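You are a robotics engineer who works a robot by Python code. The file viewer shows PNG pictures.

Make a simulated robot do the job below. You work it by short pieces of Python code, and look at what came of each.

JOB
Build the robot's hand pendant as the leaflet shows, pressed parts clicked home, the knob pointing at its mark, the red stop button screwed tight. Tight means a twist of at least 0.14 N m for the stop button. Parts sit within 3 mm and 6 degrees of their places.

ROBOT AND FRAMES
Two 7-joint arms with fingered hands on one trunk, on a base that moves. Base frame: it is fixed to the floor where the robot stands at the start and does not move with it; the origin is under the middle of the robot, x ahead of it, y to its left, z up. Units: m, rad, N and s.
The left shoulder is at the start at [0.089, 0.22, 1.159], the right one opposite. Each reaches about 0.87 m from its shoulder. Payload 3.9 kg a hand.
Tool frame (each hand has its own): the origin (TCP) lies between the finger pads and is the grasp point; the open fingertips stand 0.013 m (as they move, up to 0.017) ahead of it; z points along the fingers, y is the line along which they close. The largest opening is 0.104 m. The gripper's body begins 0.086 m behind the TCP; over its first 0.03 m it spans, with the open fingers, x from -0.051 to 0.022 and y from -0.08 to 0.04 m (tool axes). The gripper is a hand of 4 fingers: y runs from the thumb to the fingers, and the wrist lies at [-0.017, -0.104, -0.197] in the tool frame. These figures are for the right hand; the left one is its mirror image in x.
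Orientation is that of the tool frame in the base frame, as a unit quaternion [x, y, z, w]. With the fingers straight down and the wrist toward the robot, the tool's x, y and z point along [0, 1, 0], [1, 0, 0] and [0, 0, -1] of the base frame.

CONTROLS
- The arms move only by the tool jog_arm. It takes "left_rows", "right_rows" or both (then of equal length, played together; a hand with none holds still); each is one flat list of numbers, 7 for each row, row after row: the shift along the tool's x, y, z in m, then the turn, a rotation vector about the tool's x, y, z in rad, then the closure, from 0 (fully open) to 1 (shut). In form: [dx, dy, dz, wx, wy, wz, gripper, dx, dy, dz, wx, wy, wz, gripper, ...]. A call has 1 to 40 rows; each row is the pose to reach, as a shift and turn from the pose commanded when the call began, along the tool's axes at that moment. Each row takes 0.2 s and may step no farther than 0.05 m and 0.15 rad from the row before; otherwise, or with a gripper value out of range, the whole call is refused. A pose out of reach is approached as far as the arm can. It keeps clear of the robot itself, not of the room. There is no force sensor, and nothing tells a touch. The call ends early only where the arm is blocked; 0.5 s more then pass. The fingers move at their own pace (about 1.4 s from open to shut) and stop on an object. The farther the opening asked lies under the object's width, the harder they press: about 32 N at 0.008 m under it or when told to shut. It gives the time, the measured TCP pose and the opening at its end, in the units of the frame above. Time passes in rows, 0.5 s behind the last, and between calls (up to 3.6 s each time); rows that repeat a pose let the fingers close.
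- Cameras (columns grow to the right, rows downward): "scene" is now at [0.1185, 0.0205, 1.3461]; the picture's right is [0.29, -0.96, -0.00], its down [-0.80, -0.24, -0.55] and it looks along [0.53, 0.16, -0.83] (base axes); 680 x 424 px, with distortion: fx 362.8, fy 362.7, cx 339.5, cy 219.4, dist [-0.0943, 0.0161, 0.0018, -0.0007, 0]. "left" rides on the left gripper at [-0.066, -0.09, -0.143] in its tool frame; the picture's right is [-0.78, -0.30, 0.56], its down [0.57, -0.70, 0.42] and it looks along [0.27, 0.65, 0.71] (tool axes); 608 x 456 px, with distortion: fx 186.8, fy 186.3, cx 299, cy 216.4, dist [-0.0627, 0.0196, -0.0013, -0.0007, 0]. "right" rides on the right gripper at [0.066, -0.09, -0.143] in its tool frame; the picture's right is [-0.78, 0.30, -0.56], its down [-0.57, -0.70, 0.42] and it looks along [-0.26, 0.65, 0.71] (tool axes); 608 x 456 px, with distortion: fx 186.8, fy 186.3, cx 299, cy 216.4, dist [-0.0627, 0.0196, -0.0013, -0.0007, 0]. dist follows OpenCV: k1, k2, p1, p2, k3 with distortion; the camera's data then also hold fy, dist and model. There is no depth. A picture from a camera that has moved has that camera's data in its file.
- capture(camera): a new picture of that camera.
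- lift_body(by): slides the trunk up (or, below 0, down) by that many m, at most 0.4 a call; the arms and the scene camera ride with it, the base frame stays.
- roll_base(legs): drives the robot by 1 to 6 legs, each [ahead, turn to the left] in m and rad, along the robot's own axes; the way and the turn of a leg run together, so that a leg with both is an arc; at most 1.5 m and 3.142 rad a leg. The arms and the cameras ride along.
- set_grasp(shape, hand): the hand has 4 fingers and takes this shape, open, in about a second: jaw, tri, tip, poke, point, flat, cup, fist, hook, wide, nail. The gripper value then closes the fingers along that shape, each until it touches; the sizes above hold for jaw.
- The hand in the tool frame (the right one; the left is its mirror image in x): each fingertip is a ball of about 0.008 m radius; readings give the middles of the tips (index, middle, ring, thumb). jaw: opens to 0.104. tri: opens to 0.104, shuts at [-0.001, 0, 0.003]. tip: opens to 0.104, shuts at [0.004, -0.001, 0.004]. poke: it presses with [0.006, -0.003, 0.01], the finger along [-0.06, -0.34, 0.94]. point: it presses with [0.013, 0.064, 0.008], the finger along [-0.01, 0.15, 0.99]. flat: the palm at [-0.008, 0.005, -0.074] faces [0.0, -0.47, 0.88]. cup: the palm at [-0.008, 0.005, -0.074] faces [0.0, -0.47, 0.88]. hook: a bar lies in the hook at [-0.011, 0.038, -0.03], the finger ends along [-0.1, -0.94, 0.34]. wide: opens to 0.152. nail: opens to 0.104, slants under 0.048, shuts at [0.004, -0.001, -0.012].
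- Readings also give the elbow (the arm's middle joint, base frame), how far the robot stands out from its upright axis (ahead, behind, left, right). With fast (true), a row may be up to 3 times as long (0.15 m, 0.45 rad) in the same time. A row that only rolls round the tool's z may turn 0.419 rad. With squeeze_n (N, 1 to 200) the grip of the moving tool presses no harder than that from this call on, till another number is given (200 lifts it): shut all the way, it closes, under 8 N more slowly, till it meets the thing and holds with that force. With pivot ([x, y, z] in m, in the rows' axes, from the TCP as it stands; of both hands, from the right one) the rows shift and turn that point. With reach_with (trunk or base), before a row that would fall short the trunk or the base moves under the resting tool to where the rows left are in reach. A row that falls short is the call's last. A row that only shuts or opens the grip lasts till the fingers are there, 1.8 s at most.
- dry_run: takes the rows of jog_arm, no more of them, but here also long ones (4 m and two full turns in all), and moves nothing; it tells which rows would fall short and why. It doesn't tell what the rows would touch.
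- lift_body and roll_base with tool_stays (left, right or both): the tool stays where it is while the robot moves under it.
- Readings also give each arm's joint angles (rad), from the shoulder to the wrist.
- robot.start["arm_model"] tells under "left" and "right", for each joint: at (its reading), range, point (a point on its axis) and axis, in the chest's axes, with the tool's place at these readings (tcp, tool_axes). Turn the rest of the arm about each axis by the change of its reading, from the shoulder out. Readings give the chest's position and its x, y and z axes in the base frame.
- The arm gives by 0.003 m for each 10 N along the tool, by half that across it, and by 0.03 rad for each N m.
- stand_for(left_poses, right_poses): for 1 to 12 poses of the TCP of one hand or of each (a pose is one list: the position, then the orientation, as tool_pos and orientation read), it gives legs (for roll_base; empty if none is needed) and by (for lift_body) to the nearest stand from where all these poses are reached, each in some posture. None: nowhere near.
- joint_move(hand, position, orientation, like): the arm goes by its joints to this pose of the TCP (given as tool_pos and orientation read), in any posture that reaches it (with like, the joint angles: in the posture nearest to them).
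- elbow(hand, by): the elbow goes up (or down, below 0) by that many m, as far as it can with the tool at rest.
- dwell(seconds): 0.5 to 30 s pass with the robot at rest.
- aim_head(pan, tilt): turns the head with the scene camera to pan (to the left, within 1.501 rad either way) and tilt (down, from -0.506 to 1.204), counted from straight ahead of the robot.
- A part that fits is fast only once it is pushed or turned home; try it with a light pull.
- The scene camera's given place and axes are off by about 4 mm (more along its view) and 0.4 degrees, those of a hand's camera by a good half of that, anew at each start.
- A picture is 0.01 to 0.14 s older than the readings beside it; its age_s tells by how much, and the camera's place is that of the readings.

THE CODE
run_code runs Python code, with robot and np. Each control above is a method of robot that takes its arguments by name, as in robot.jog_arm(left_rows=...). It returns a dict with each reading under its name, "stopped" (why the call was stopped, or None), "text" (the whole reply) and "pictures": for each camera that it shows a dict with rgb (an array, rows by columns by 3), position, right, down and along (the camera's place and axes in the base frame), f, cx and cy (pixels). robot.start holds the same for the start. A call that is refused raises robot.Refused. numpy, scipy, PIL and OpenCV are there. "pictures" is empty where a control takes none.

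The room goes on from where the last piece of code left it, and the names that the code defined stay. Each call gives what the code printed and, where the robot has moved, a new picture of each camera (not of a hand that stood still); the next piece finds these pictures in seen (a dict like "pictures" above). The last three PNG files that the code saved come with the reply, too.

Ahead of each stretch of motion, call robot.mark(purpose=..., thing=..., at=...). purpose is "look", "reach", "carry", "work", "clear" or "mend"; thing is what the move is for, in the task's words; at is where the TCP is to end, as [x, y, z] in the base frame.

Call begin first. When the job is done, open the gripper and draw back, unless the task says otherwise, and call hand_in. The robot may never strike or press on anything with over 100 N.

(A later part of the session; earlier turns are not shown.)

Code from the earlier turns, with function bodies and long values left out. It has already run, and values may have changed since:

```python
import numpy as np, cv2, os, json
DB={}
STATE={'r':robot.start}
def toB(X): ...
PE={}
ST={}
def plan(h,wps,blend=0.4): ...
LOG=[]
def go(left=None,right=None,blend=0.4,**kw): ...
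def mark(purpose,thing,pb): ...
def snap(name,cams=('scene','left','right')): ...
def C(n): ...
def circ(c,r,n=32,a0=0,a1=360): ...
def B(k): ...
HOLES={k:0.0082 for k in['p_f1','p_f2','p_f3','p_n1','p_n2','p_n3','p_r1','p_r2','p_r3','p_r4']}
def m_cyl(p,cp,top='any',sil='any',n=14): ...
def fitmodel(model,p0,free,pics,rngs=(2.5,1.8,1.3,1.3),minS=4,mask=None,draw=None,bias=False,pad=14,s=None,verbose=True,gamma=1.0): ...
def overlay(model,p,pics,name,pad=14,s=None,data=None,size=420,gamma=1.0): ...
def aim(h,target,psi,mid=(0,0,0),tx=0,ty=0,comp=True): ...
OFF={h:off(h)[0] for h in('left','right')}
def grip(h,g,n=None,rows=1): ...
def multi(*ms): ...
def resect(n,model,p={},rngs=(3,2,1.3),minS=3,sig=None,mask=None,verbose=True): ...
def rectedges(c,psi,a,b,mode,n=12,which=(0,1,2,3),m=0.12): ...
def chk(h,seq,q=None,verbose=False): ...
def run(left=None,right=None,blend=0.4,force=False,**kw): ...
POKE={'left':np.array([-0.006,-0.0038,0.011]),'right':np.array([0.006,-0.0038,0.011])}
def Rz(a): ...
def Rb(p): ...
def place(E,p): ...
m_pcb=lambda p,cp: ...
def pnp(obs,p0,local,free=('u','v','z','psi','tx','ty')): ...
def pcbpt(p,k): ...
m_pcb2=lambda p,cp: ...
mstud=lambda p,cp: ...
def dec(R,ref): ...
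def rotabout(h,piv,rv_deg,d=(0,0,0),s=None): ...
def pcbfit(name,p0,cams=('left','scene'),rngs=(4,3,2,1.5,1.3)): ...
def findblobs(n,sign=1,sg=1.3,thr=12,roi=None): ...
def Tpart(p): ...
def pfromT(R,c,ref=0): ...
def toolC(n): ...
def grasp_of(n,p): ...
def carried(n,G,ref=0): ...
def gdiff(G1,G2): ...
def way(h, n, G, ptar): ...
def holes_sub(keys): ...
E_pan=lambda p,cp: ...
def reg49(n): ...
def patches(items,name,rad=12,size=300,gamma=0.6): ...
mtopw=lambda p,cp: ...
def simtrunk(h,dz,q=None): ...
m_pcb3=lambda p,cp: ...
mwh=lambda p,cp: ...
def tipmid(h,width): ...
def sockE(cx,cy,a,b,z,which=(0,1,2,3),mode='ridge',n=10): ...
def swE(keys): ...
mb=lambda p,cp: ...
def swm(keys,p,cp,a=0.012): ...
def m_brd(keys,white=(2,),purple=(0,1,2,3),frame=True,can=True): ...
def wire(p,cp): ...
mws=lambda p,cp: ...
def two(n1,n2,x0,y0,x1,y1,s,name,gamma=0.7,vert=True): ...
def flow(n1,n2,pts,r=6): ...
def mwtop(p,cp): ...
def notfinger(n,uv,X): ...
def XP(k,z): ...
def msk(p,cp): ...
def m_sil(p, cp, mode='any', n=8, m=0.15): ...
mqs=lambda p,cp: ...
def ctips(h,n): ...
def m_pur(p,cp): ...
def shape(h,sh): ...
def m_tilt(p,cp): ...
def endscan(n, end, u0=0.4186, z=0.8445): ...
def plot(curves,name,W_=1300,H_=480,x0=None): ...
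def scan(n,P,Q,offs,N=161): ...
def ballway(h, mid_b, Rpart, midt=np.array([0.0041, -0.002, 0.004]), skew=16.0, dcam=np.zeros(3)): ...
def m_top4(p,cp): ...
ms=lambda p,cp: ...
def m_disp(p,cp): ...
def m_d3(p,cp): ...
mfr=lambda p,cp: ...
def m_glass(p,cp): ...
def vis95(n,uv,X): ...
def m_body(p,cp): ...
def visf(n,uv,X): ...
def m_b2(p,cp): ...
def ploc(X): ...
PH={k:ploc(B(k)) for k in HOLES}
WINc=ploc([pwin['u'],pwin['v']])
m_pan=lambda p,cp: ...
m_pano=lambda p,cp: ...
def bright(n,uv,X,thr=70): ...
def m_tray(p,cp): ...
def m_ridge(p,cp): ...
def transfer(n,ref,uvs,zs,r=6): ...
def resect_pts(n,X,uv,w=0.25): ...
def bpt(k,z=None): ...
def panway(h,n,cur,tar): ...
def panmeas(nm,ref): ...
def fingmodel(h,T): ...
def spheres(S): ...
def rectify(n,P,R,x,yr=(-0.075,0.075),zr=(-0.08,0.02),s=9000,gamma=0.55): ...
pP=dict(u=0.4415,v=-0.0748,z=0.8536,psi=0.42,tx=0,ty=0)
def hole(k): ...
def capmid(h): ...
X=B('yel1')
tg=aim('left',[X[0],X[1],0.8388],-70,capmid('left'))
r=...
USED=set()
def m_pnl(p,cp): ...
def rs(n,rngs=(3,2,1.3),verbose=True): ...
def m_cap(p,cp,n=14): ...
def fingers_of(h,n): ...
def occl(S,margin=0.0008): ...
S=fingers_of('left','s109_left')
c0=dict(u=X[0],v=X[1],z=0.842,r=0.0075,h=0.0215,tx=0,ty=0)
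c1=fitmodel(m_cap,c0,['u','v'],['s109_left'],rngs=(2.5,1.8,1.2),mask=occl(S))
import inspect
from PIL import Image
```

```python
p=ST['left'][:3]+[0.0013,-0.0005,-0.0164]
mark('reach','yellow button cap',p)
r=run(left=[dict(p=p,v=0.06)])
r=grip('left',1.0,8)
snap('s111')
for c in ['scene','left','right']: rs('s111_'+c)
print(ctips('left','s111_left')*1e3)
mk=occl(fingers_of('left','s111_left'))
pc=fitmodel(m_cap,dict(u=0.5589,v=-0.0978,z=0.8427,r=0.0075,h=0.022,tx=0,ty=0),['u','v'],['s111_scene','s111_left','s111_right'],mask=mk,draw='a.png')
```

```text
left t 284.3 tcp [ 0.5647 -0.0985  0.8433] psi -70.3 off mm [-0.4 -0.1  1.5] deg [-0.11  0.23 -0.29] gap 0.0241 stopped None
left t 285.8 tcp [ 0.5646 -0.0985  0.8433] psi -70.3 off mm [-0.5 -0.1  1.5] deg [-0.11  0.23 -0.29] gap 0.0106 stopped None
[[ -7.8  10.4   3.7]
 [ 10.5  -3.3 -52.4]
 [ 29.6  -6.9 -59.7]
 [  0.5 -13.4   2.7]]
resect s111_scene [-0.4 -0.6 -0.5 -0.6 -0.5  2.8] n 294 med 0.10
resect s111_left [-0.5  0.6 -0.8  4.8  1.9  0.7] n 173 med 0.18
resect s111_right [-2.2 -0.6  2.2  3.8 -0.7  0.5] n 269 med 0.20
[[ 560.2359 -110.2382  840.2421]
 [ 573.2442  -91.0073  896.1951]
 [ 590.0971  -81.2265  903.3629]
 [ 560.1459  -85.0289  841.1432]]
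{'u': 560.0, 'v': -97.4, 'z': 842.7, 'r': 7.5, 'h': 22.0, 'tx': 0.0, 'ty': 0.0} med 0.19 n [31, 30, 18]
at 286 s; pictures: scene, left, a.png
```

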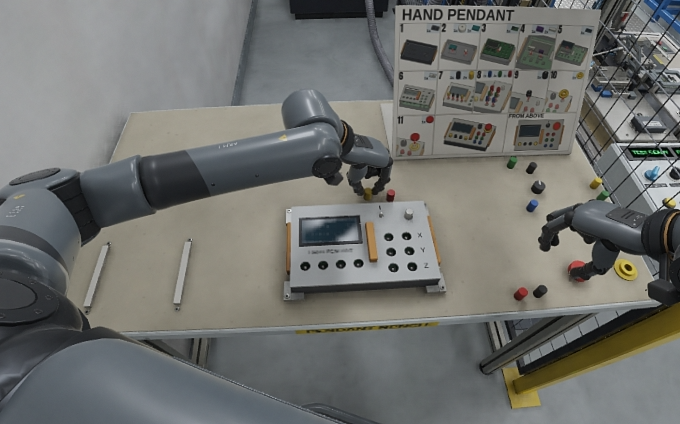

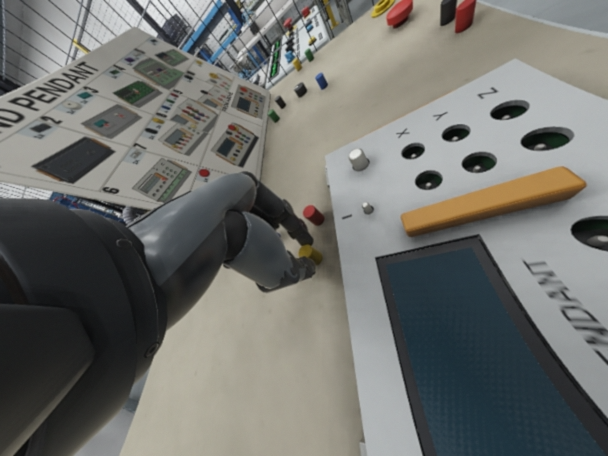

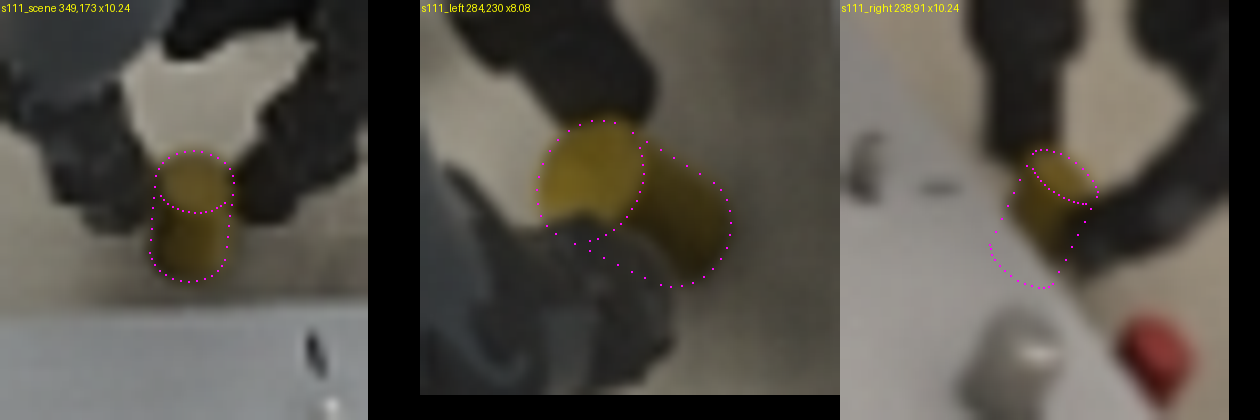

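```python
h4=hole('r4');print(h4)
p0=ST['left'][:3].copy()
p1=p0+[h4[0]-pc['u'],h4[1]-pc['v'],0.8536+0.022+0.003-0.8427]
mark('carry','yellow button cap',p1)
r=run(left=[dict(d=[0,0,0.02],v=0.08),dict(d=[0,0,0.035],v=0.15),dict(p=p1+[0,0,0.018],v=0.2),dict(p=p1,v=0.06)])
snap('s112')
USED.add('r4')
for c in ['scene','left','right']: rs('s112_'+c)
print(ctips('left','s112_left')*1e3)
mk=occl(fingers_of('left','s112_left'))
pc=fitmodel(m_cap,dict(u=h4[0],v=h4[1],z=0.8786,r=0.0075,h=0.022,tx=0,ty=0),['u','v','z','tx','ty'],['s112_scene','s112_left','s112_right'],mask=mk,draw='a.png')
```

```text
[0.3968 0.0248 0.8536]
Traceback (most recent call last):
  File "code191", line 5, in <module>
    r=run(left=[dict(d=[0,0,0.02],v=0.08),dict(d=[0,0,0.035],v=0.15),dict(p=p1+[0,0,0.018],v=0.2),dict(p=p1,v=0.06)])
  File "code54", line 22, in run
    if not force and(m['wall']<0.015 or m['fence']<0.012 or m['elbow_bench']<0.0):raise RuntimeError((h,m))
                                                                                  ^^^^^^^^^^^^^^^^^^^^^^^^^
RuntimeError: ('left', {'wall': -0.016, 'fence': 0.493, 'elbow_bench': 0.127, 'j6': -0.95, 'lim': 0.0})
at 286 s; pictures: none, as the robot has not moved
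```

```python
def capway(h,pc,tar,psi):
    # commanded TCP so that held cap top centre (now pc) ends at tar, with new heading psi
    s=ST[h];off=np.array([pc['u'],pc['v'],pc['z']])-(s[:3]+OFF[h]);off2=Rz(psi-s[3])@off
    return np.array(tar)-off2-OFF[h]
print(np.round(STATE['r']['left_joint angles'],2), toB(STATE['r']['left_elbow']) if 'left_elbow' in STATE['r'] else [k for k in STATE['r']])
for ps in (-70,-55,-45,-35,-20,-5):
    p1=capway('left',pc,[h4[0],h4[1],0.8786],ps)
    s=plan('left',[dict(d=[0,0,0.02],v=0.08),dict(d=[0,0,0.035],v=0.15),dict(p=p1+[0,0,0.018],psi=ps,v=0.2),dict(p=p1,v=0.06)])
    print(ps,end=' ');chk('left',s,verbose=True)
```

```text
[ 0.58  0.93 -0.88  1.9   0.97 -0.88  0.1 ] [0.3721 0.3106 1.0699]
-70 left {'wall': -0.016, 'fence': 0.493, 'elbow_bench': 0.127, 'j6': -0.95, 'lim': 0.0} end q [-0.07  1.5  -0.6   2.51  0.71 -0.68  0.39] elbow [0.27 0.45 1.17]
-55 left {'wall': -0.019, 'fence': 0.493, 'elbow_bench': 0.127, 'j6': -0.954, 'lim': 0.0} end q [-0.18  1.4  -0.59  2.51  0.4  -0.83  0.72] elbow [0.25 0.45 1.14]
-45 left {'wall': -0.016, 'fence': 0.493, 'elbow_bench': 0.127, 'j6': -0.984, 'lim': 0.0} end q [-0.2   1.31 -0.62  2.51  0.24 -0.97  0.88] elbow [0.23 0.44 1.12]
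-35 left {'wall': -0.008, 'fence': 0.493, 'elbow_bench': 0.127, 'j6': -1.124, 'lim': 0.0} end q [-0.21  1.2  -0.66  2.51  0.11 -1.12  1.01] elbow [0.22 0.44 1.09]
-20 left {'wall': 0.012, 'fence': 0.493, 'elbow_bench': 0.126, 'j6': -1.375, 'lim': 0.0} end q [-0.17  1.05 -0.75  2.51 -0.06 -1.36  1.19] elbow [0.22 0.41 1.05]
-5 left {'wall': 0.039, 'fence': 0.493, 'elbow_bench': 0.101, 'j6': -1.627, 'lim': 0.0} end q [-0.1   0.92 -0.85  2.51 -0.17 -1.6   1.38] elbow [0.22 0.39 1.02]
at 286 s; pictures: none, as the robot has not moved
```

```python
h1=hole('r1');print(h1)
for hh in (h1,h4):
  for ps in (19,0,-30,-70,-100,-116,-135,-160):
    p1=capway('left',pc,[hh[0],hh[1],0.8786],ps)
    s=plan('left',[dict(d=[0,0,0.02],v=0.08),dict(d=[0,0,0.04],v=0.15),dict(p=p1+[0,0,0.022],psi=ps,v=0.2),dict(p=p1,v=0.06)])
    print(ps,end=' ');chk('left',s,verbose=True)
for ps in (-20,0,25,45,70,100):
    s=plan('right',[dict(p=[h4[0],h4[1],0.92],psi=ps),dict(z=0.865)]);print(ps,end=' ');chk('right',s,verbose=True)
print([ (k,STATE['r'][k]) for k in STATE['r'] if 'chest' in k])
```

```text
[ 0.3975 -0.0652  0.8536]
19 left {'wall': 0.1, 'fence': 0.474, 'elbow_bench': 0.021, 'j6': -2.007, 'lim': 0.0} end q [ 0.23  0.44 -1.05  2.24 -0.25 -2.01  1.69] elbow [0.26 0.24 0.95]
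0 left {'wall': 0.096, 'fence': 0.493, 'elbow_bench': 0.046, 'j6': -1.903, 'lim': 0.104} end q [ 0.28  0.66 -1.1   2.36 -0.12 -1.87  1.57] elbow [0.29 0.29 0.98]
-30 left {'wall': 0.081, 'fence': 0.493, 'elbow_bench': 0.083, 'j6': -1.476, 'lim': 0.026} end q [ 0.22  0.89 -1.02  2.46  0.04 -1.45  1.17] elbow [0.29 0.35 1.02]
-70 left {'wall': 0.048, 'fence': 0.493, 'elbow_bench': 0.127, 'j6': -1.01, 'lim': 0.024} end q [ 0.27  1.11 -0.88  2.47  0.58 -0.99  0.47] elbow [0.31 0.38 1.07]
-100 left {'wall': 0.058, 'fence': 0.493, 'elbow_bench': 0.127, 'j6': -0.958, 'lim': 0.12} end q [ 0.46  1.17 -0.87  2.38  1.19 -0.91 -0.23] elbow [0.35 0.37 1.11]
-116 left {'wall': 0.074, 'fence': 0.493, 'elbow_bench': 0.127, 'j6': -1.028, 'lim': 0.208} end q [ 0.55  1.13 -0.87  2.29  1.46 -1.02 -0.59] elbow [0.36 0.35 1.11]
-135 left {'wall': 0.093, 'fence': 0.493, 'elbow_bench': 0.127, 'j6': -1.214, 'lim': 0.32} end q [ 0.64  1.04 -0.87  2.18  1.65 -1.2  -0.94] elbow [0.38 0.33 1.1 ]
-160 left {'wall': 0.104, 'fence': 0.493, 'elbow_bench': 0.128, 'j6': -1.473, 'lim': 0.455} end q [ 0.75  0.92 -0.92  2.04  1.77 -1.46 -1.3 ] elbow [0.4  0.29 1.1 ]
19 left {'wall': 0.069, 'fence': 0.493, 'elbow_bench': 0.063, 'j6': -2.007, 'lim': 0.0} end q [ 0.07  0.79 -0.98  2.48 -0.18 -1.97  1.75] elbow [0.25 0.34 0.99]
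0 left {'wall': 0.047, 'fence': 0.493, 'elbow_bench': 0.092, 'j6': -1.715, 'lim': 0.0} end q [-0.07  0.88 -0.88  2.51 -0.19 -1.68  1.45] elbow [0.22 0.38 1.01]
-30 left {'wall': -0.004, 'fence': 0.493, 'elbow_bench': 0.127, 'j6': -1.209, 'lim': 0.0} end q [-0.2   1.15 -0.69  2.51  0.05 -1.2   1.07] elbow [0.22 0.43 1.07]
-70 left {'wall': -0.016, 'fence': 0.493, 'elbow_bench': 0.127, 'j6': -0.958, 'lim': 0.0} end q [-0.08  1.5  -0.6   2.51  0.71 -0.68  0.39] elbow [0.26 0.45 1.17]
-100 left {'wall': 0.0, 'fence': 0.493, 'elbow_bench': 0.127, 'j6': -0.952, 'lim': 0.017} end q [ 0.22  1.52 -0.67  2.48  1.46 -0.73 -0.49] elbow [0.3  0.43 1.18]
-116 left {'wall': 0.013, 'fence': 0.493, 'elbow_bench': 0.127, 'j6': -0.952, 'lim': 0.107} end q [ 0.32  1.43 -0.68  2.39  1.69 -0.93 -0.84] elbow [0.32 0.42 1.17]
-135 left {'wall': 0.033, 'fence': 0.493, 'elbow_bench': 0.127, 'j6': -1.18, 'lim': 0.206} end q [ 0.43  1.32 -0.71  2.29  1.8  -1.17 -1.13] elbow [0.34 0.4  1.14]
-160 left {'wall': 0.066, 'fence': 0.493, 'elbow_bench': 0.128, 'j6': -1.47, 'lim': 0.307} end q [ 0.57  1.18 -0.79  2.19  1.85 -1.46 -1.44] elbow [0.36 0.36 1.12]
-20 right {'wall': 0.353, 'fence': 0.173, 'elbow_bench': 0.107, 'j6': -1.908, 'lim': 0.046} end q [ 0.49 -0.01 -1.35  1.8  -0.19 -1.81  1.42] elbow [ 0.13 -0.24  0.96]
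0 right {'wall': 0.382, 'fence': 0.172, 'elbow_bench': 0.11, 'j6': -1.724, 'lim': 0.052} end q [ 0.51  0.11 -1.34  1.92 -0.08 -1.61  1.15] elbow [ 0.13 -0.28  0.96]
25 right {'wall': 0.433, 'fence': 0.171, 'elbow_bench': 0.109, 'j6': -1.505, 'lim': 0.065} end q [ 0.54  0.24 -1.28  2.01  0.15 -1.38  0.76] elbow [ 0.13 -0.32  0.97]
45 right {'wall': 0.421, 'fence': 0.17, 'elbow_bench': 0.108, 'j6': -1.373, 'lim': 0.083} end q [ 0.58  0.3  -1.22  2.02  0.42 -1.24  0.4 ] elbow [ 0.14 -0.34  0.98]
70 right {'wall': 0.412, 'fence': 0.169, 'elbow_bench': 0.108, 'j6': -1.295, 'lim': 0.114} end q [ 0.68  0.33 -1.15  1.97  0.84 -1.18 -0.09] elbow [ 0.16 -0.35  1.  ]
100 right {'wall': 0.414, 'fence': 0.168, 'elbow_bench': 0.112, 'j6': -1.351, 'lim': 0.153} end q [ 0.83  0.27 -1.09  1.79  1.28 -1.28 -0.69] elbow [ 0.2  -0.34  1.03]
[('chest position', [0.0006, 0.0006, 1.2094]), ('chest axes', [[1.0, -0.0017, -0.0001], [0.0017, 1.0, 0.0], [0.0001, 0.0, 1.0]])]
at 286 s; pictures: none, as the robot has not moved
```

```python
p1=capway('left',pc,[h1[0],h1[1],0.8786],-120)
mark('carry','yellow button cap',p1)
r=run(left=[dict(d=[0,0,0.02],v=0.08),dict(d=[0,0,0.04],psi=-78,v=0.15),dict(p=p1+[0,0,0.022],psi=-120,v=0.2),dict(p=p1,v=0.06)])
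snap('s112')
USED.add('r1')
for c in ['scene','left','right']: rs('s112_'+c)
print(ctips('left','s112_left')*1e3)
mk=occl(fingers_of('left','s112_left'))
pc=fitmodel(m_cap,dict(u=h1[0],v=h1[1],z=0.8786,r=0.0075,h=0.022,tx=0,ty=0),['u','v','z','tx','ty'],['s112_scene','s112_left','s112_right'],mask=mk,draw='a.png')
```

```text
left t 288.7 tcp [ 0.3998 -0.07    0.8814] psi -120.1 off mm [-0.5 -0.6  3.7] deg [ 0.05  0.36 -0.12] gap 0.0116 stopped None
resect s112_scene [-0.4 -0.5 -0.2 -0.3 -0.5  2.1] n 246 med 0.11
resect s112_left [ 0.6 -0.4  0.1  1.8  1.   1.5] n 163 med 0.11
resect s112_right [-1.5 -1.1  0.8  0.5 -1.2  0.3] n 223 med 0.25
[[387.0824 -74.1621 876.8555]
 [409.2887 -72.9588 937.416 ]
 [427.8006 -80.6035 944.286 ]
 [406.1393 -55.9796 878.86  ]]
{'u': 398.1, 'v': -66.9, 'z': 875.1, 'r': 7.5, 'h': 22.0, 'tx': 8.72, 'ty': 4.07} med 0.16 n [35, 24, 20]
at 289 s; pictures: scene, left, a.png
```

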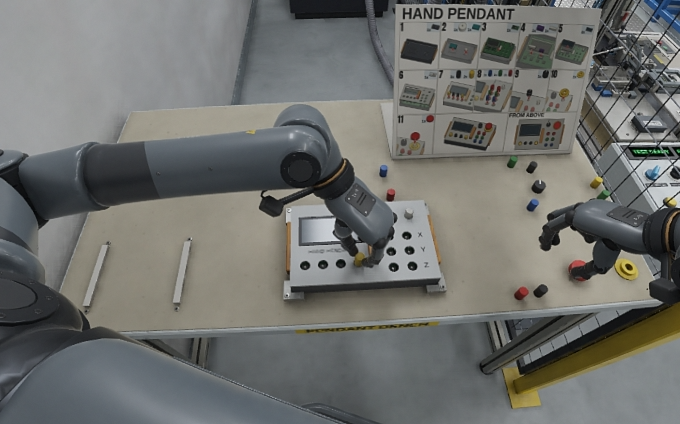

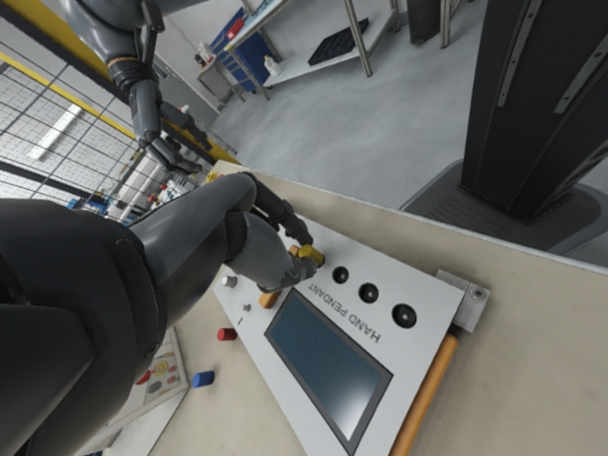

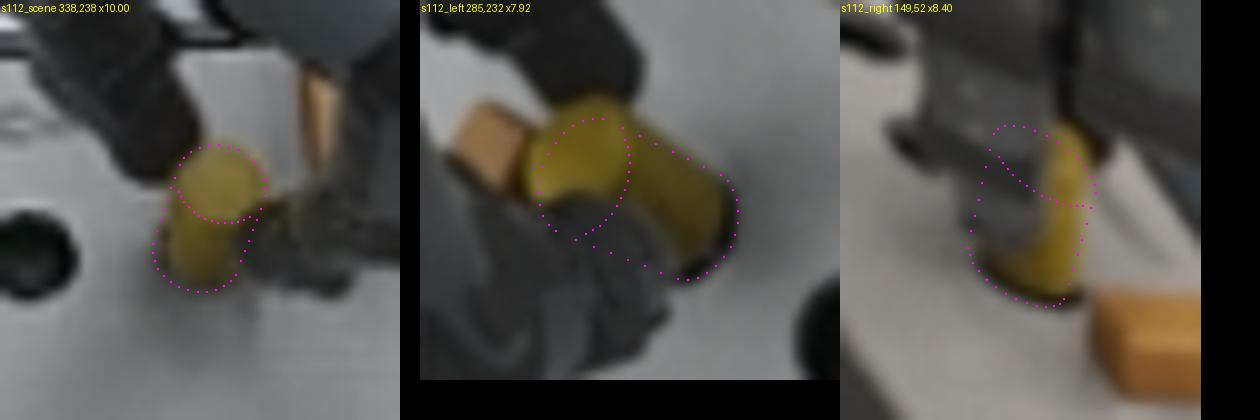

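```python
import contextlib
def chroma(rgb,col):
    a=rgb.astype(float);R_,G_,B_=a[...,0],a[...,1],a[...,2]
    x={'yellow':(R_+G_)/2-B_,'red':R_-(G_+B_)/2,'green':G_-(R_+B_)/2,'blue':B_-(R_+G_)/2}[col]
    return np.repeat(np.clip(60+2*x,0,255)[...,None],3,2).astype(np.uint8)
@contextlib.contextmanager
def colour(pics,col):
    old={n:DB[n]['rgb'] for n in pics}
    try:
        for n in pics:DB[n]['rgb']=chroma(old[n],col)
        yield
    finally:
        for n in pics:DB[n]['rgb']=old[n]
def capfit(name,h,p0,col=None,free=('u','v','z','tx','ty'),cams=('scene','left','right'),draw='a.png',rngs=(2.5,1.8,1.3,1.3)):
    pics=[name+'_'+c for c in cams];mk=occl(fingers_of(h,name+'_'+h))
    p0=dict(dict(r=0.0075,h=0.022,tx=0,ty=0),**p0)
    if col:
        with colour(pics,col):p=fitmodel(m_cap,dict(p0,_top=None),list(free),pics,mask=mk,rngs=rngs)
        p['_top']='any'
    else:p=fitmodel(m_cap,p0,list(free),pics,mask=mk,rngs=rngs)
    b=np.array([p['u'],p['v'],p['z']])-Rb(dict(p,psi=0))[:,2]*p['h'];print('bottom',b*1e3)
    if draw:overlay(m_cap,p,pics,draw,gamma=0.7)
    p['_b']=b
    return p
G1=grasp_of('s111_left',dict(u=0.560,v=-0.0974,z=0.8427,psi=0,tx=0,ty=0));print(carried('s112_left',G1,-50))
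pc=capfit('s112','left',dict(u=h1[0],v=h1[1],z=0.880),'yellow')
print(h1*1e3)
```

```text
{'u': np.float64(0.39671588872905095), 'v': np.float64(-0.06567262144058264), 'z': np.float64(0.8793134046020031), 'psi': np.float64(-49.667992961698644), 'tx': np.float64(-0.012351265983112846), 'ty': np.float64(-0.010723811638017474)}
{'r': 7.5, 'h': 22.0, 'tx': 2.95, 'ty': -1.44, 'u': 396.3, 'v': -66.4, 'z': 878.7} med 0.11 n [25, 21, 22]
bottom [396.8759 -65.2957 856.733 ]
[397.5374 -65.2086 853.6   ]
at 289 s; pictures: a.png
```

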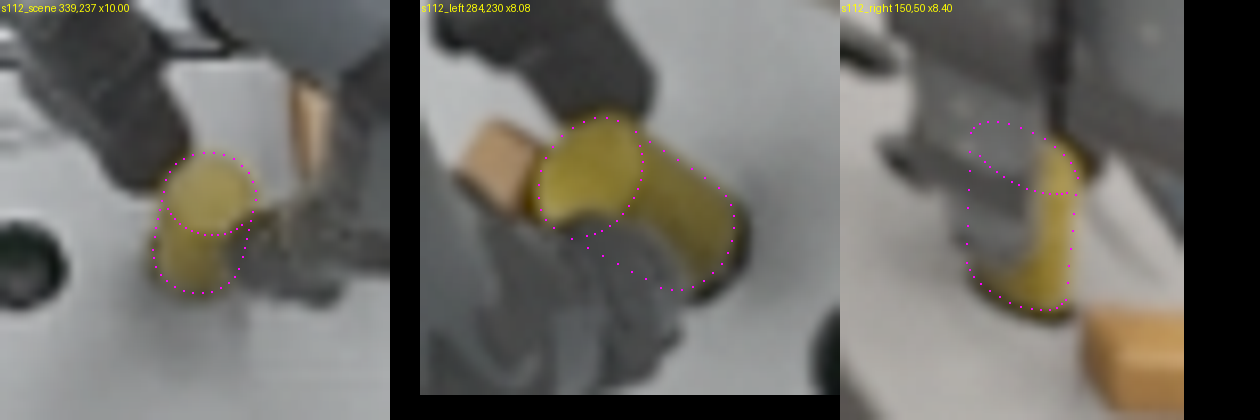

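```python
p=ST['left'][:3]+[0.0008,0.0005,-0.010]
mark('carry','yellow button cap',p)
r=run(left=[dict(d=[0.0008,0.0005,-0.001],v=0.02),dict(p=p,v=0.02)])
snap('s113')
for c in ['scene','left','right']: rs('s113_'+c)
print(ctips('left','s113_left')*1e3);print(carried('s113_left',G1,-50))
pc=capfit('s113','left',dict(u=h1[0],v=h1[1],z=0.869,h=0.015),'yellow')
```

```text
left t 290.0 tcp [ 0.3994 -0.0694  0.8701] psi -120.1 off mm [-1.7 -0.5  2.4] deg [ 0.05  0.36 -0.12] gap 0.0116 stopped None
resect s113_scene [-0.3 -0.4 -0.2 -0.1 -0.6  2.3] n 240 med 0.10
resect s113_left [-0.4  1.  -0.5  0.6  2.1  1.8] n 158 med 0.11
resect s113_right [-1.5 -1.2  1.   0.4 -1.7  0.4] n 210 med 0.22
[[388.3846 -73.2654 865.7723]
 [410.5091 -72.1407 926.3642]
 [429.0117 -79.7945 933.2492]
 [407.4389 -55.0856 867.8261]]
{'u': np.float64(0.39801479754122243), 'v': np.float64(-0.06477920190865838), 'z': np.float64(0.8682541795924396), 'psi': np.float64(-49.668212849173415), 'tx': np.float64(0.06195838011083198), 'ty': np.float64(-0.08804162236669642)}
{'r': 7.5, 'h': 15.0, 'tx': 0.17, 'ty': 3.2, 'u': 397.8, 'v': -65.4, 'z': 868.1} med 0.10 n [22, 19, 15]
bottom [396.9778 -65.31   853.1114]
at 290 s; pictures: scene, left, a.png
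```

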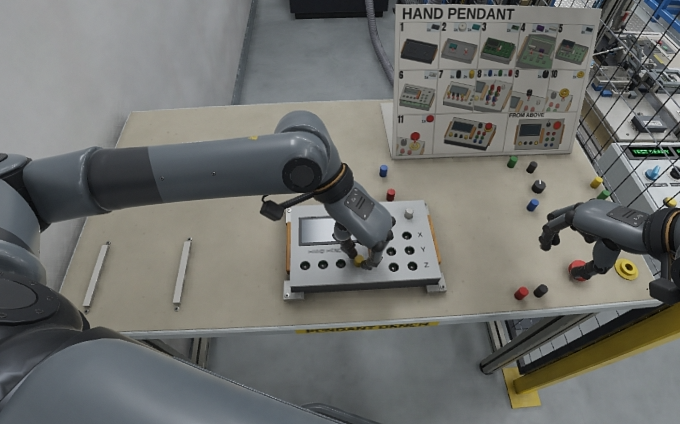

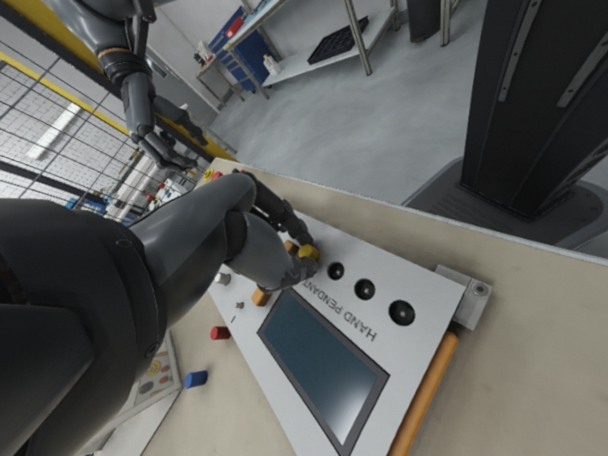

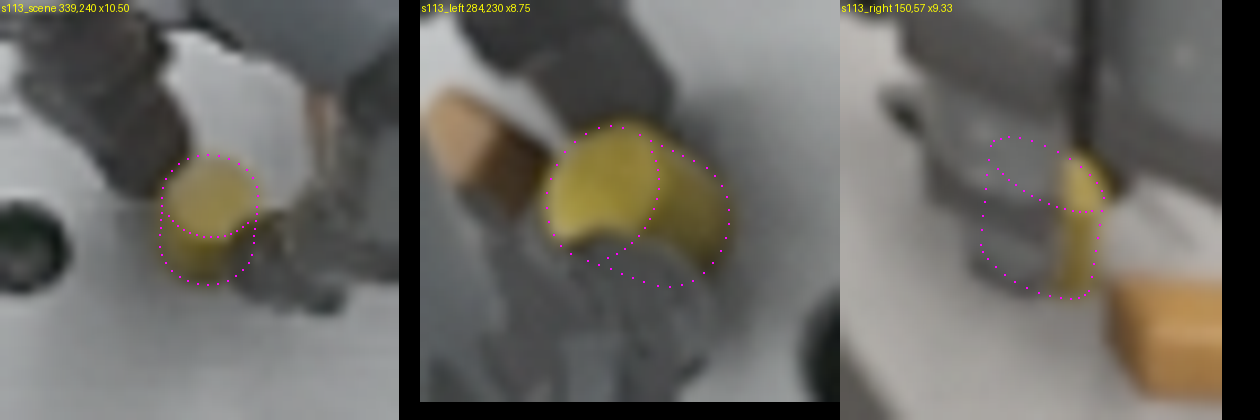

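```python
p=ST['left'][:3]+[0,0,-0.0025]
mark('work','yellow button cap',p)
r=run(left=[dict(p=p,v=0.01)])
snap('s114')
for c in ['scene','left','right']: rs('s114_'+c)
print(ctips('left','s114_left')*1e3);print(carried('s114_left',G1,-50))
pc=capfit('s114','left',dict(u=h1[0],v=h1[1],z=0.866,h=0.0125),'yellow',free=('u','v','z'))
two('s113_left','s114_left',280,225,340,280,10,'b.png',vert=False)
```

```text
left t 291.1 tcp [ 0.4006 -0.0681  0.8681] psi -120.1 off mm [-0.5  0.8  2.9] deg [-0.06  0.41 -0.12] gap 0.0119 stopped None
resect s114_scene [-0.4 -0.5 -0.3 -0.1 -0.5  2.6] n 246 med 0.10
resect s114_left [ 0.1 -0.4 -0.1  0.9  3.3  0.6] n 158 med 0.10
resect s114_right [-1.5 -0.7  0.9  0.9 -0.4  0.2] n 206 med 0.25
[[388.0959 -72.782  864.5586]
 [410.3534 -71.6008 925.1007]
 [428.8709 -79.2485 931.9522]
 [407.155  -54.6007 866.5534]]
{'u': np.float64(0.3977316451867158), 'v': np.float64(-0.06429364352214), 'z': np.float64(0.8670113361565791), 'psi': np.float64(-49.66951763399976), 'tx': np.float64(0.00800959132311241), 'ty': np.float64(0.03777968623920687)}
{'r': 7.5, 'h': 12.5, 'tx': 0.0, 'ty': 0.0, 'u': 397.2, 'v': -65.4, 'z': 866.0} med 0.22 n [22, 17, 16]
bottom [397.1884 -65.4119 853.534 ]
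at 291 s; pictures: scene, a.png, t.png, b.png
```

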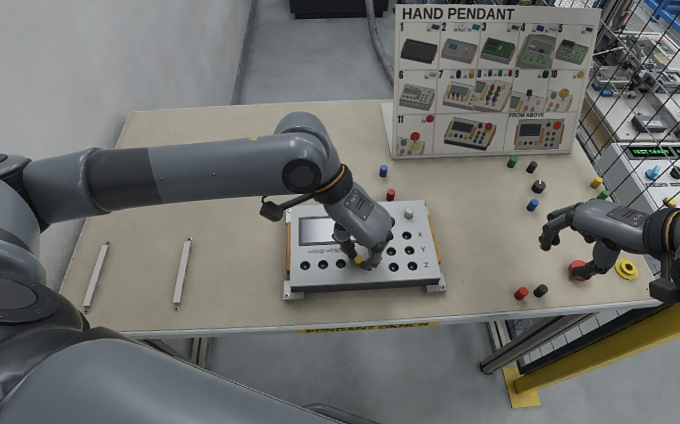

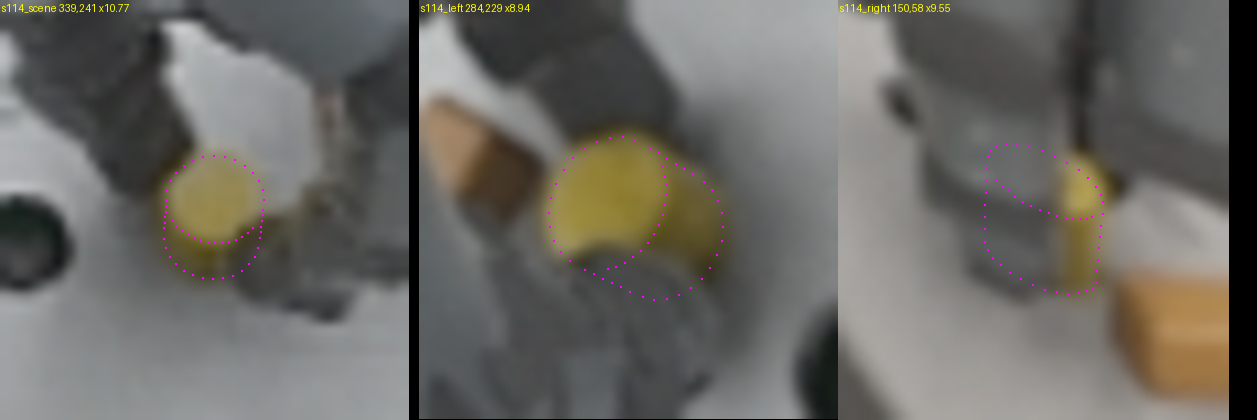

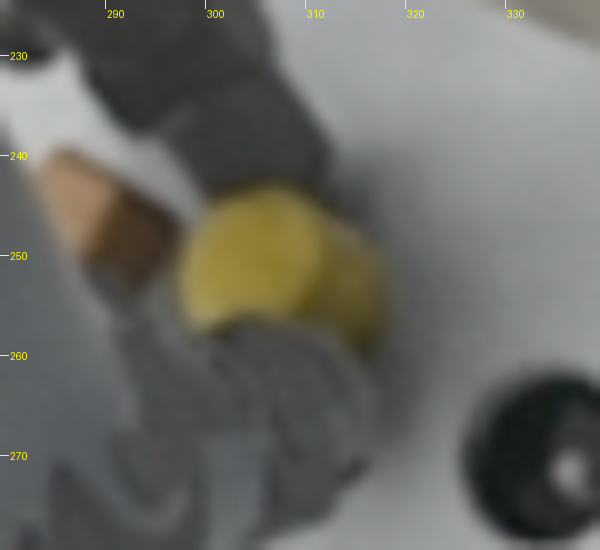

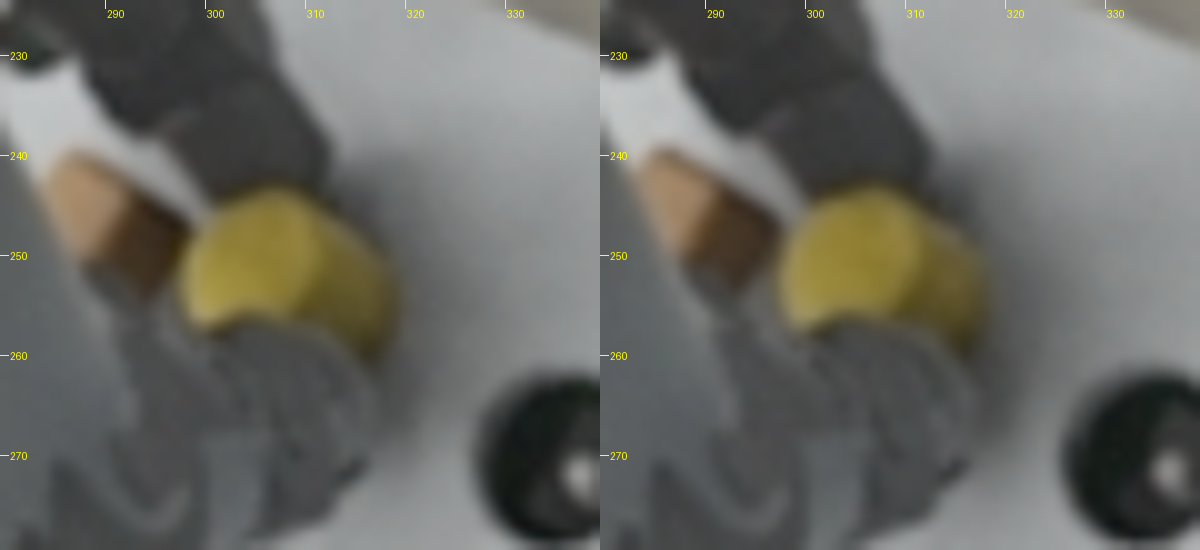

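```python
mark('clear','yellow button cap',ST['left'][:3]+[0,0,0.028])
r=grip('left',0.79)
bk=np.array([0.3365,-0.3755,0.8427])
pr=aim('right',bk+[0,0,-0.0025+0.014],10,capmid('right'))
mark('reach','black button cap',pr)
shape('right','tip')
r=run(left=[dict(d=[0,0,0.028],v=0.08)],right=[dict(p=pr+[0,0,0.02],psi=10,tx=0,ty=0,g=0.76,t=1.0),dict(p=pr,v=0.06)])
snap('s115')
for c in ['scene','left','right']: rs('s115_'+c)
pc=capfit('s115','left',dict(u=h1[0],v=h1[1],z=0.867,h=0.0135),'yellow',free=('u','v','z'))
pb=capfit('s115','right',dict(u=bk[0],v=bk[1],z=bk[2]),None,free=('u','v'),cams=('scene','right'),draw='b.png')
print(ctips('right','s115_right')*1e3)
```

```text
left t 292.3 tcp [ 0.4004 -0.0679  0.8677] psi -120.1 off mm [-0.6  1.   2.5] deg [ 0.05  0.36 -0.12] gap 0.0206 stopped None
[[ -8.3  17.3   4.5]
 [ 10.4  -1.7 -57. ]
 [ 30.2  -4.4 -64. ]
 [  0.1 -17.6   3.1]]
tip [[11.9, 57.7, 2.6], [-11.1, -3.5, -42.2], [-30.0, -6.3, -53.6], [-0.8, -57.6, 2.2]]
left t 295.5 tcp [ 0.4006 -0.0686  0.8957] psi -120.1 off mm [-0.5  0.3  2.5] deg [ 0.05  0.36 -0.12] gap 0.0227 stopped None
right t 295.5 tcp [ 0.3384 -0.3793  0.857 ] psi 10.2 off mm [ 0.7 -0.5  2.7] deg [ 0.38 -0.28  0.19] gap 0.0257 stopped None
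resect s115_scene [-0.4 -0.5 -0.3 -0.2 -0.5  2.2] n 241 med 0.11
resect s115_left [ 0.5  0.4 -0.3  0.7  1.9  0.5] n 180 med 0.10
resect s115_right [-2.1 -0.8  0.2 -0.8  0.7  1. ] n 138 med 0.10
{'r': 7.5, 'h': 13.5, 'tx': 0.0, 'ty': 0.0, 'u': 397.8, 'v': -65.0, 'z': 866.5} med 0.20 n [40, 33, 7]
bottom [397.8414 -64.9928 853.01  ]
{'r': 7.5, 'h': 22.0, 'tx': 0.0, 'ty': 0.0, 'u': 335.9, 'v': -375.6, 'z': 842.7} med 0.20 n [51, 35]
bottom [ 335.9408 -375.6488  820.7   ]
[[ 354.4416 -366.2224  852.4039]
 [ 336.8397 -388.5399  902.4953]
 [ 336.0182 -408.1377  911.2652]
 [ 316.2064 -380.8562  853.8678]]
at 296 s; pictures: scene, right, left, a.png, b.png
```

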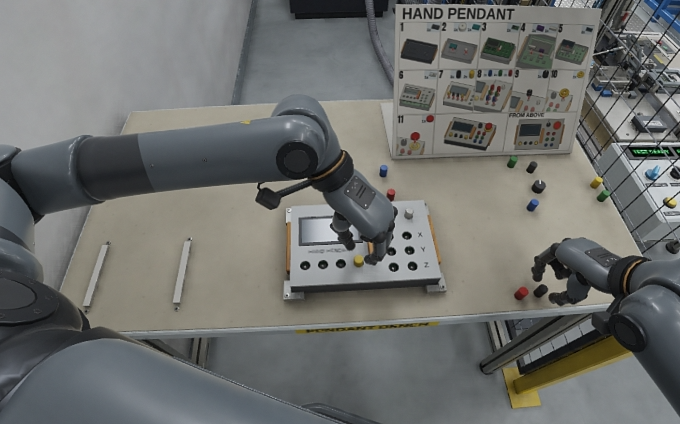

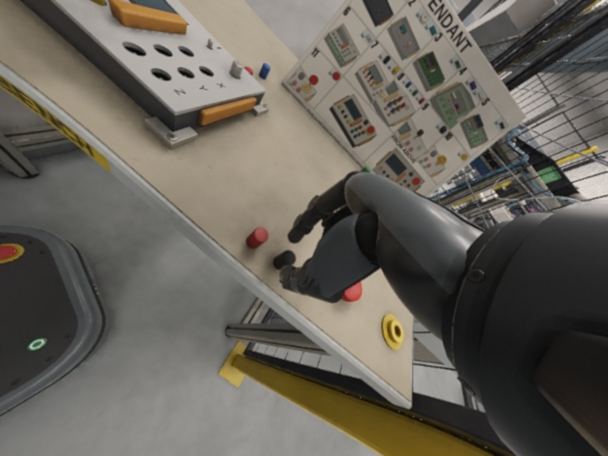

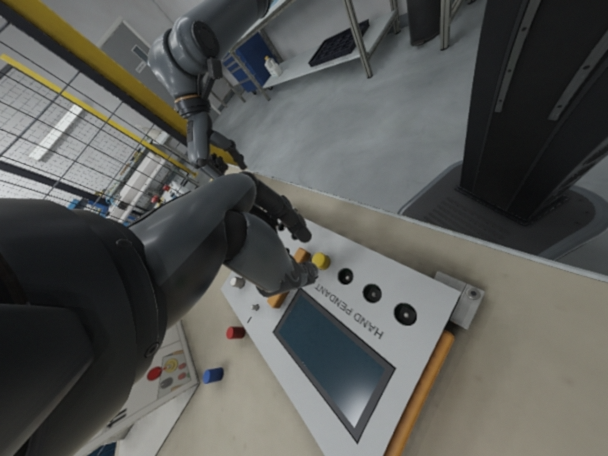

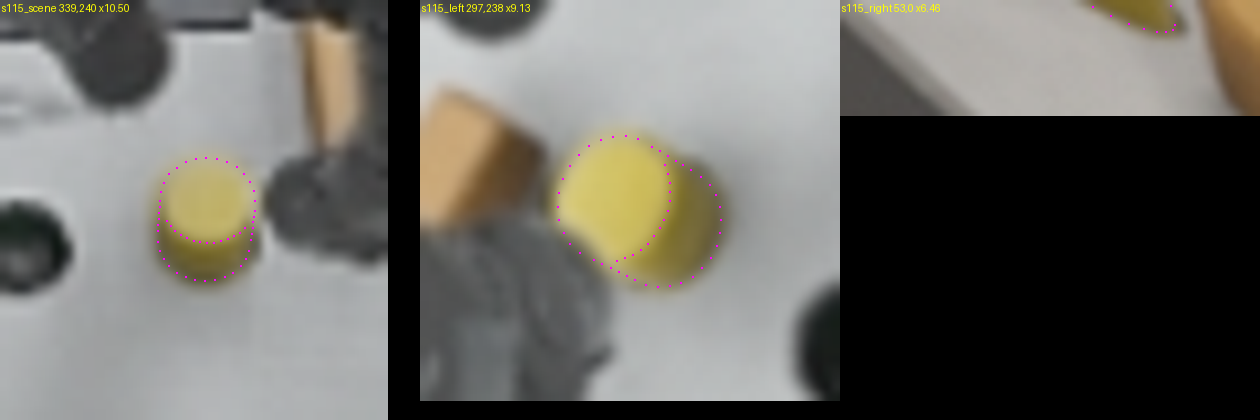

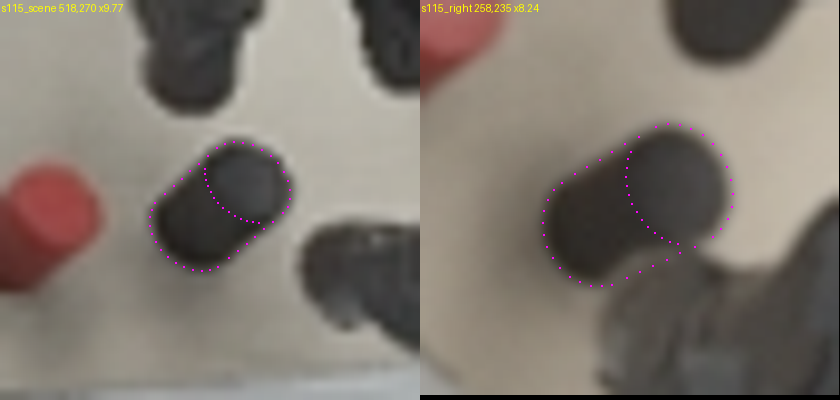

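```python
def CM(h):return np.array([0.00365*(1 if h=='right' else -1),-0.0015,0.0032])
def toolpt(n,x):
    P,R=toolC(n);return toB(P+R@np.array(x))
def pickd(h,n,p,dz=-0.0022):return np.array([p['u'],p['v'],p['z']+dz])-toolpt(n,CM(h))
dR=pickd('right','s115_right',pb);print(dR*1e3)
print(POKE)
PK=lambda h:np.array([0.0067*(1 if h=='right' else -1),-0.0015,0.0027])
dL=np.array([h1[0],h1[1],0.8667+0.0095+0.003])-toolpt('s115_left',PK('left'));print(dL*1e3)
mark('reach','yellow button cap',ST['left'][:3]+dL)
shape('left','poke')
mark('reach','black button cap',ST['right'][:3]+dR)
r=run(left=[dict(d=dL,v=0.05)],right=[dict(d=dR,v=0.05)])
r=grip('right',1.0,8)
snap('s116')
for c in ['scene','left','right']: rs('s116_'+c)
print('poke',toolpt('s116_left',PK('left'))*1e3, np.array(r['left_fingertips'])*1e3)
pb=capfit('s116','right',dict(u=pb['u'],v=pb['v'],z=bk[2]),None,free=('u','v'),cams=('scene','right'),draw='b.png')
print(ctips('right','s116_right')*1e3)
patches([('s116_scene',[h1[0],h1[1],0.867]),('s116_left',[h1[0],h1[1],0.867])],'a.png',rad=22,size=500)
```

```text
[  0.1702  -1.8845 -12.586 ]
{'left': array([-0.006 , -0.0038,  0.011 ]), 'right': array([ 0.006 , -0.0038,  0.011 ])}
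[  2.5811  -2.2546 -13.5366]
poke [[-5.7, -8.1, 0.5], [10.5, -3.3, -43.5], [30.0, -7.4, -49.9], [-18.0, 4.1, -32.8]]
left t 298.4 tcp [ 0.401  -0.0708  0.8815] psi -120.1 off mm [-2.6  0.4  1.8] deg [ 0.05  0.36 -0.12] gap 0.0 stopped None
right t 298.4 tcp [ 0.338  -0.3813  0.8435] psi 10.2 off mm [ 0.1 -0.6  1.8] deg [ 0.38 -0.28  0.19] gap 0.0233 stopped None
right t 299.7 tcp [ 0.3378 -0.3814  0.8436] psi 10.2 off mm [-0.1 -0.6  1.9] deg [ 0.31 -0.19  0.19] gap 0.009 stopped None
[[  7.6  13.1   3.8]
 [-10.8  -2.8 -50.5]
 [-29.7  -6.3 -57.8]
 [ -1.3 -13.2   3.2]]
resect s116_scene [-0.5 -0.5 -0.2 -0.3 -0.4  2.1] n 240 med 0.11
resect s116_left [-0.3  0.5 -0.5  0.4  1.5  1.4] n 161 med 0.10
resect s116_right [-1.4 -1.8  0.4 -1.   0.6  0.2] n 135 med 0.10
poke [396.8825 -65.5006 879.4551] [[ -5.9 -10.1  -0.6]
 [ 10.8  -4.3 -45.6]
 [ 30.   -7.  -54. ]
 [-17.2  -0.1 -33.9]]
{'r': 7.5, 'h': 22.0, 'tx': 0.0, 'ty': 0.0, 'u': 336.7, 'v': -377.0, 'z': 842.7} med 0.11 n [40, 23]
bottom [ 336.7485 -376.9666  820.7   ]
[[ 349.5353 -369.6694  840.1566]
 [ 336.9574 -390.8248  894.324 ]
 [ 336.806  -410.0795  901.5342]
 [ 325.2022 -383.0463  840.6266]]
at 300 s; pictures: scene, right, left, b.png, a.png
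```

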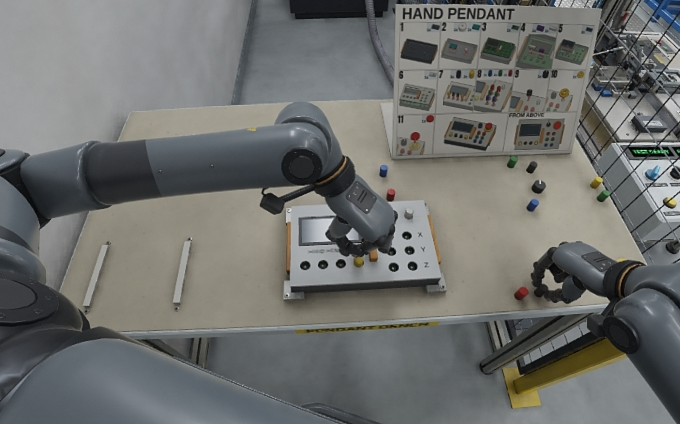

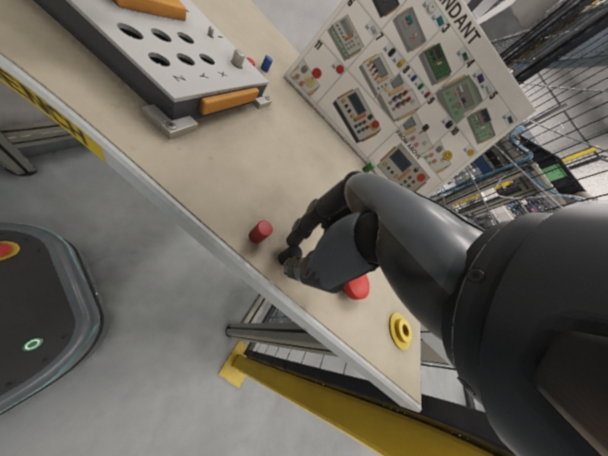

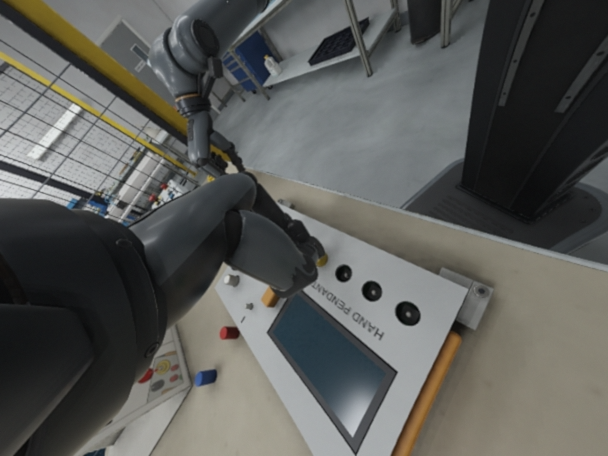

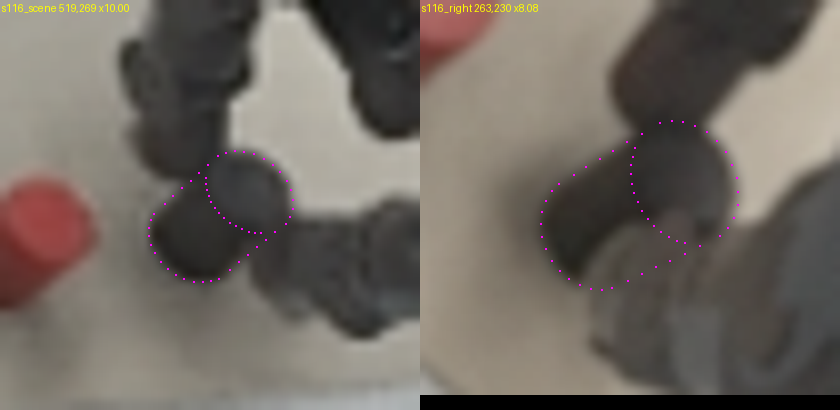

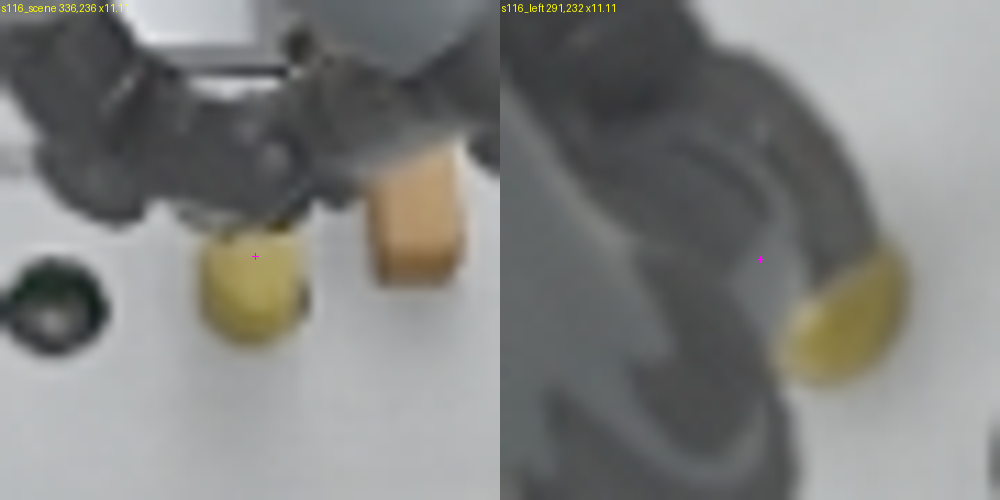

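```python
last=None
for h,s,r_ in LOG:
    T=np.array(r_[h+'_fingertips'])*1e3
    if T[3][2]<-20:
        print(h,round(r_.get('time',r_.get('t',0)),1),np.round(s,4),T[0],T[3])
print([k for k in r.keys()])
```

```text
left 0 [  0.4487  -0.1367   0.8328 -90.       0.       0.       0.    ] [ -5.9 -14.   -3.4] [-17.8  -0.2 -34.3]
left 0 [  0.4461  -0.1322   0.8766 -90.       0.       0.       0.    ] [ -5.6 -12.4  -3.1] [-18.1  -0.9 -34.5]
right 0 [ 0.4483 -0.0153  0.8295 90.      0.      0.      0.    ] [ 6.  -3.8  1.4] [  6.7  -4.9 -39.8]
right 0 [ 0.4487 -0.1251  0.8275 90.      0.      0.      0.    ] [ 6.  -3.8  1.4] [  6.7  -4.5 -40.5]
right 0 [ 0.35  -0.29   0.925 80.     0.     0.     0.   ] [6.6 0.  3.9] [  7.   -3.1 -39.7]
left 0 [  0.4481  -0.0889   0.8476 -70.       0.       0.       0.    ] [-6.2 -2.6  2.2] [ -6.5  -4.4 -39.8]
left 0 [  0.53   0.08   0.93 -70.     0.     0.     0.  ] [-7.2  0.9  3. ] [ -5.9  -2.7 -40. ]
left 0 [  0.426    0.0036   0.8634 -70.       0.       0.       0.    ] [-7.2  0.9  3. ] [ -5.9  -2.7 -40. ]
left 0 [  0.4257   0.0056   0.8454 -70.       0.       0.       0.    ] [-6.7 -2.9  2.1] [ -5.9  -2.7 -40. ]
left 0 [  0.4487  -0.09     0.8404 -70.       0.       0.       0.    ] [-6.4 -2.9  1.5] [ -6.4  -3.  -39.9]
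left 0 [  0.53    0.1     0.935 -70.      0.      0.      0.   ] [-7.   0.8  3.1] [ -5.9  -3.7 -40.6]
left 0 [  0.4257  -0.038    0.8625 -70.       0.       0.       0.    ] [-7.   0.8  3.1] [ -5.9  -3.7 -40.6]
left 0 [  0.4254  -0.038    0.846  -70.       0.       0.       0.    ] [-6.8 -1.9  1.6] [ -6.5  -4.9 -39.7]
left 0 [  0.4294  -0.038    0.871  -70.       0.       0.       0.    ] [-6.5  0.6  2.4] [ -5.7  -3.5 -40.2]
left 0 [  0.4239  -0.0444   0.8569 -70.       0.       0.       0.    ] [-7.1 -2.   1.6] [ -5.7  -3.5 -40.2]
left 0 [  0.4234  -0.0429   0.8499 -70.       0.       0.       0.    ] [-7.1 -2.   1.6] [ -5.7  -3.5 -40.2]
left 0 [  0.53    0.1     0.935 -70.      0.      0.      0.   ] [-7.   0.5  2.2] [ -5.9  -3.6 -39.9]
right 0 [ 0.4241 -0.0424  0.8635 76.      0.      0.      0.    ] [ 6.7 -1.5  2.7] [  6.8  -4.2 -39.4]
right 0 [ 0.4255 -0.0404  0.854  76.      0.      0.      0.    ] [ 6.8 -1.5  3.6] [  6.8  -4.2 -39.4]
right 0 [ 0.4255 -0.0404  0.8465 76.      0.      0.      0.    ] [ 6.2 -2.   1.9] [  6.4  -3.7 -39.8]
right 0 [ 0.4295 -0.0444  0.8865 76.      0.      0.      0.    ] [ 7.2 -0.1  3.1] [  7.   -2.5 -40.9]
left 0 [  0.472   -0.0175   0.8695 -70.       0.       0.       0.    ] [-7.   0.5  2.2] [ -5.9  -3.6 -39.9]
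left 0 [  0.4723  -0.0155   0.851  -70.       0.       0.       0.    ] [-6.9 -2.5  2.6] [ -5.9  -3.6 -39.9]
left 0 [  0.4753  -0.0255   0.908  -70.       0.       0.       0.    ] [-7.3 -0.2  3.9] [ -5.9  -3.6 -39.9]
left 0 [   0.4037   -0.0712    0.8797 -120.        0.        0.        0.    ] [ -5.9 -10.1  -0.6] [-17.2  -0.1 -33.9]
['stopped', 'text', 'time_s', 'left_tool_pos', 'left_orientation', 'left_finger_gap', 'left_shape', 'left_fingertips', 'left_joint angles', 'left_elbow', 'right_tool_pos', 'right_orientation', 'right_finger_gap', 'right_shape', 'right_fingertips', 'right_joint angles', 'right_elbow', "right joints allow a turn about the tool's z of", 'trunk travel left (down, up)', 'robot x, y, heading', 'stands out', 'chest position', 'chest axes', 'head pan, tilt', 'pictures']
at 300 s; pictures: none, as the robot has not moved
```

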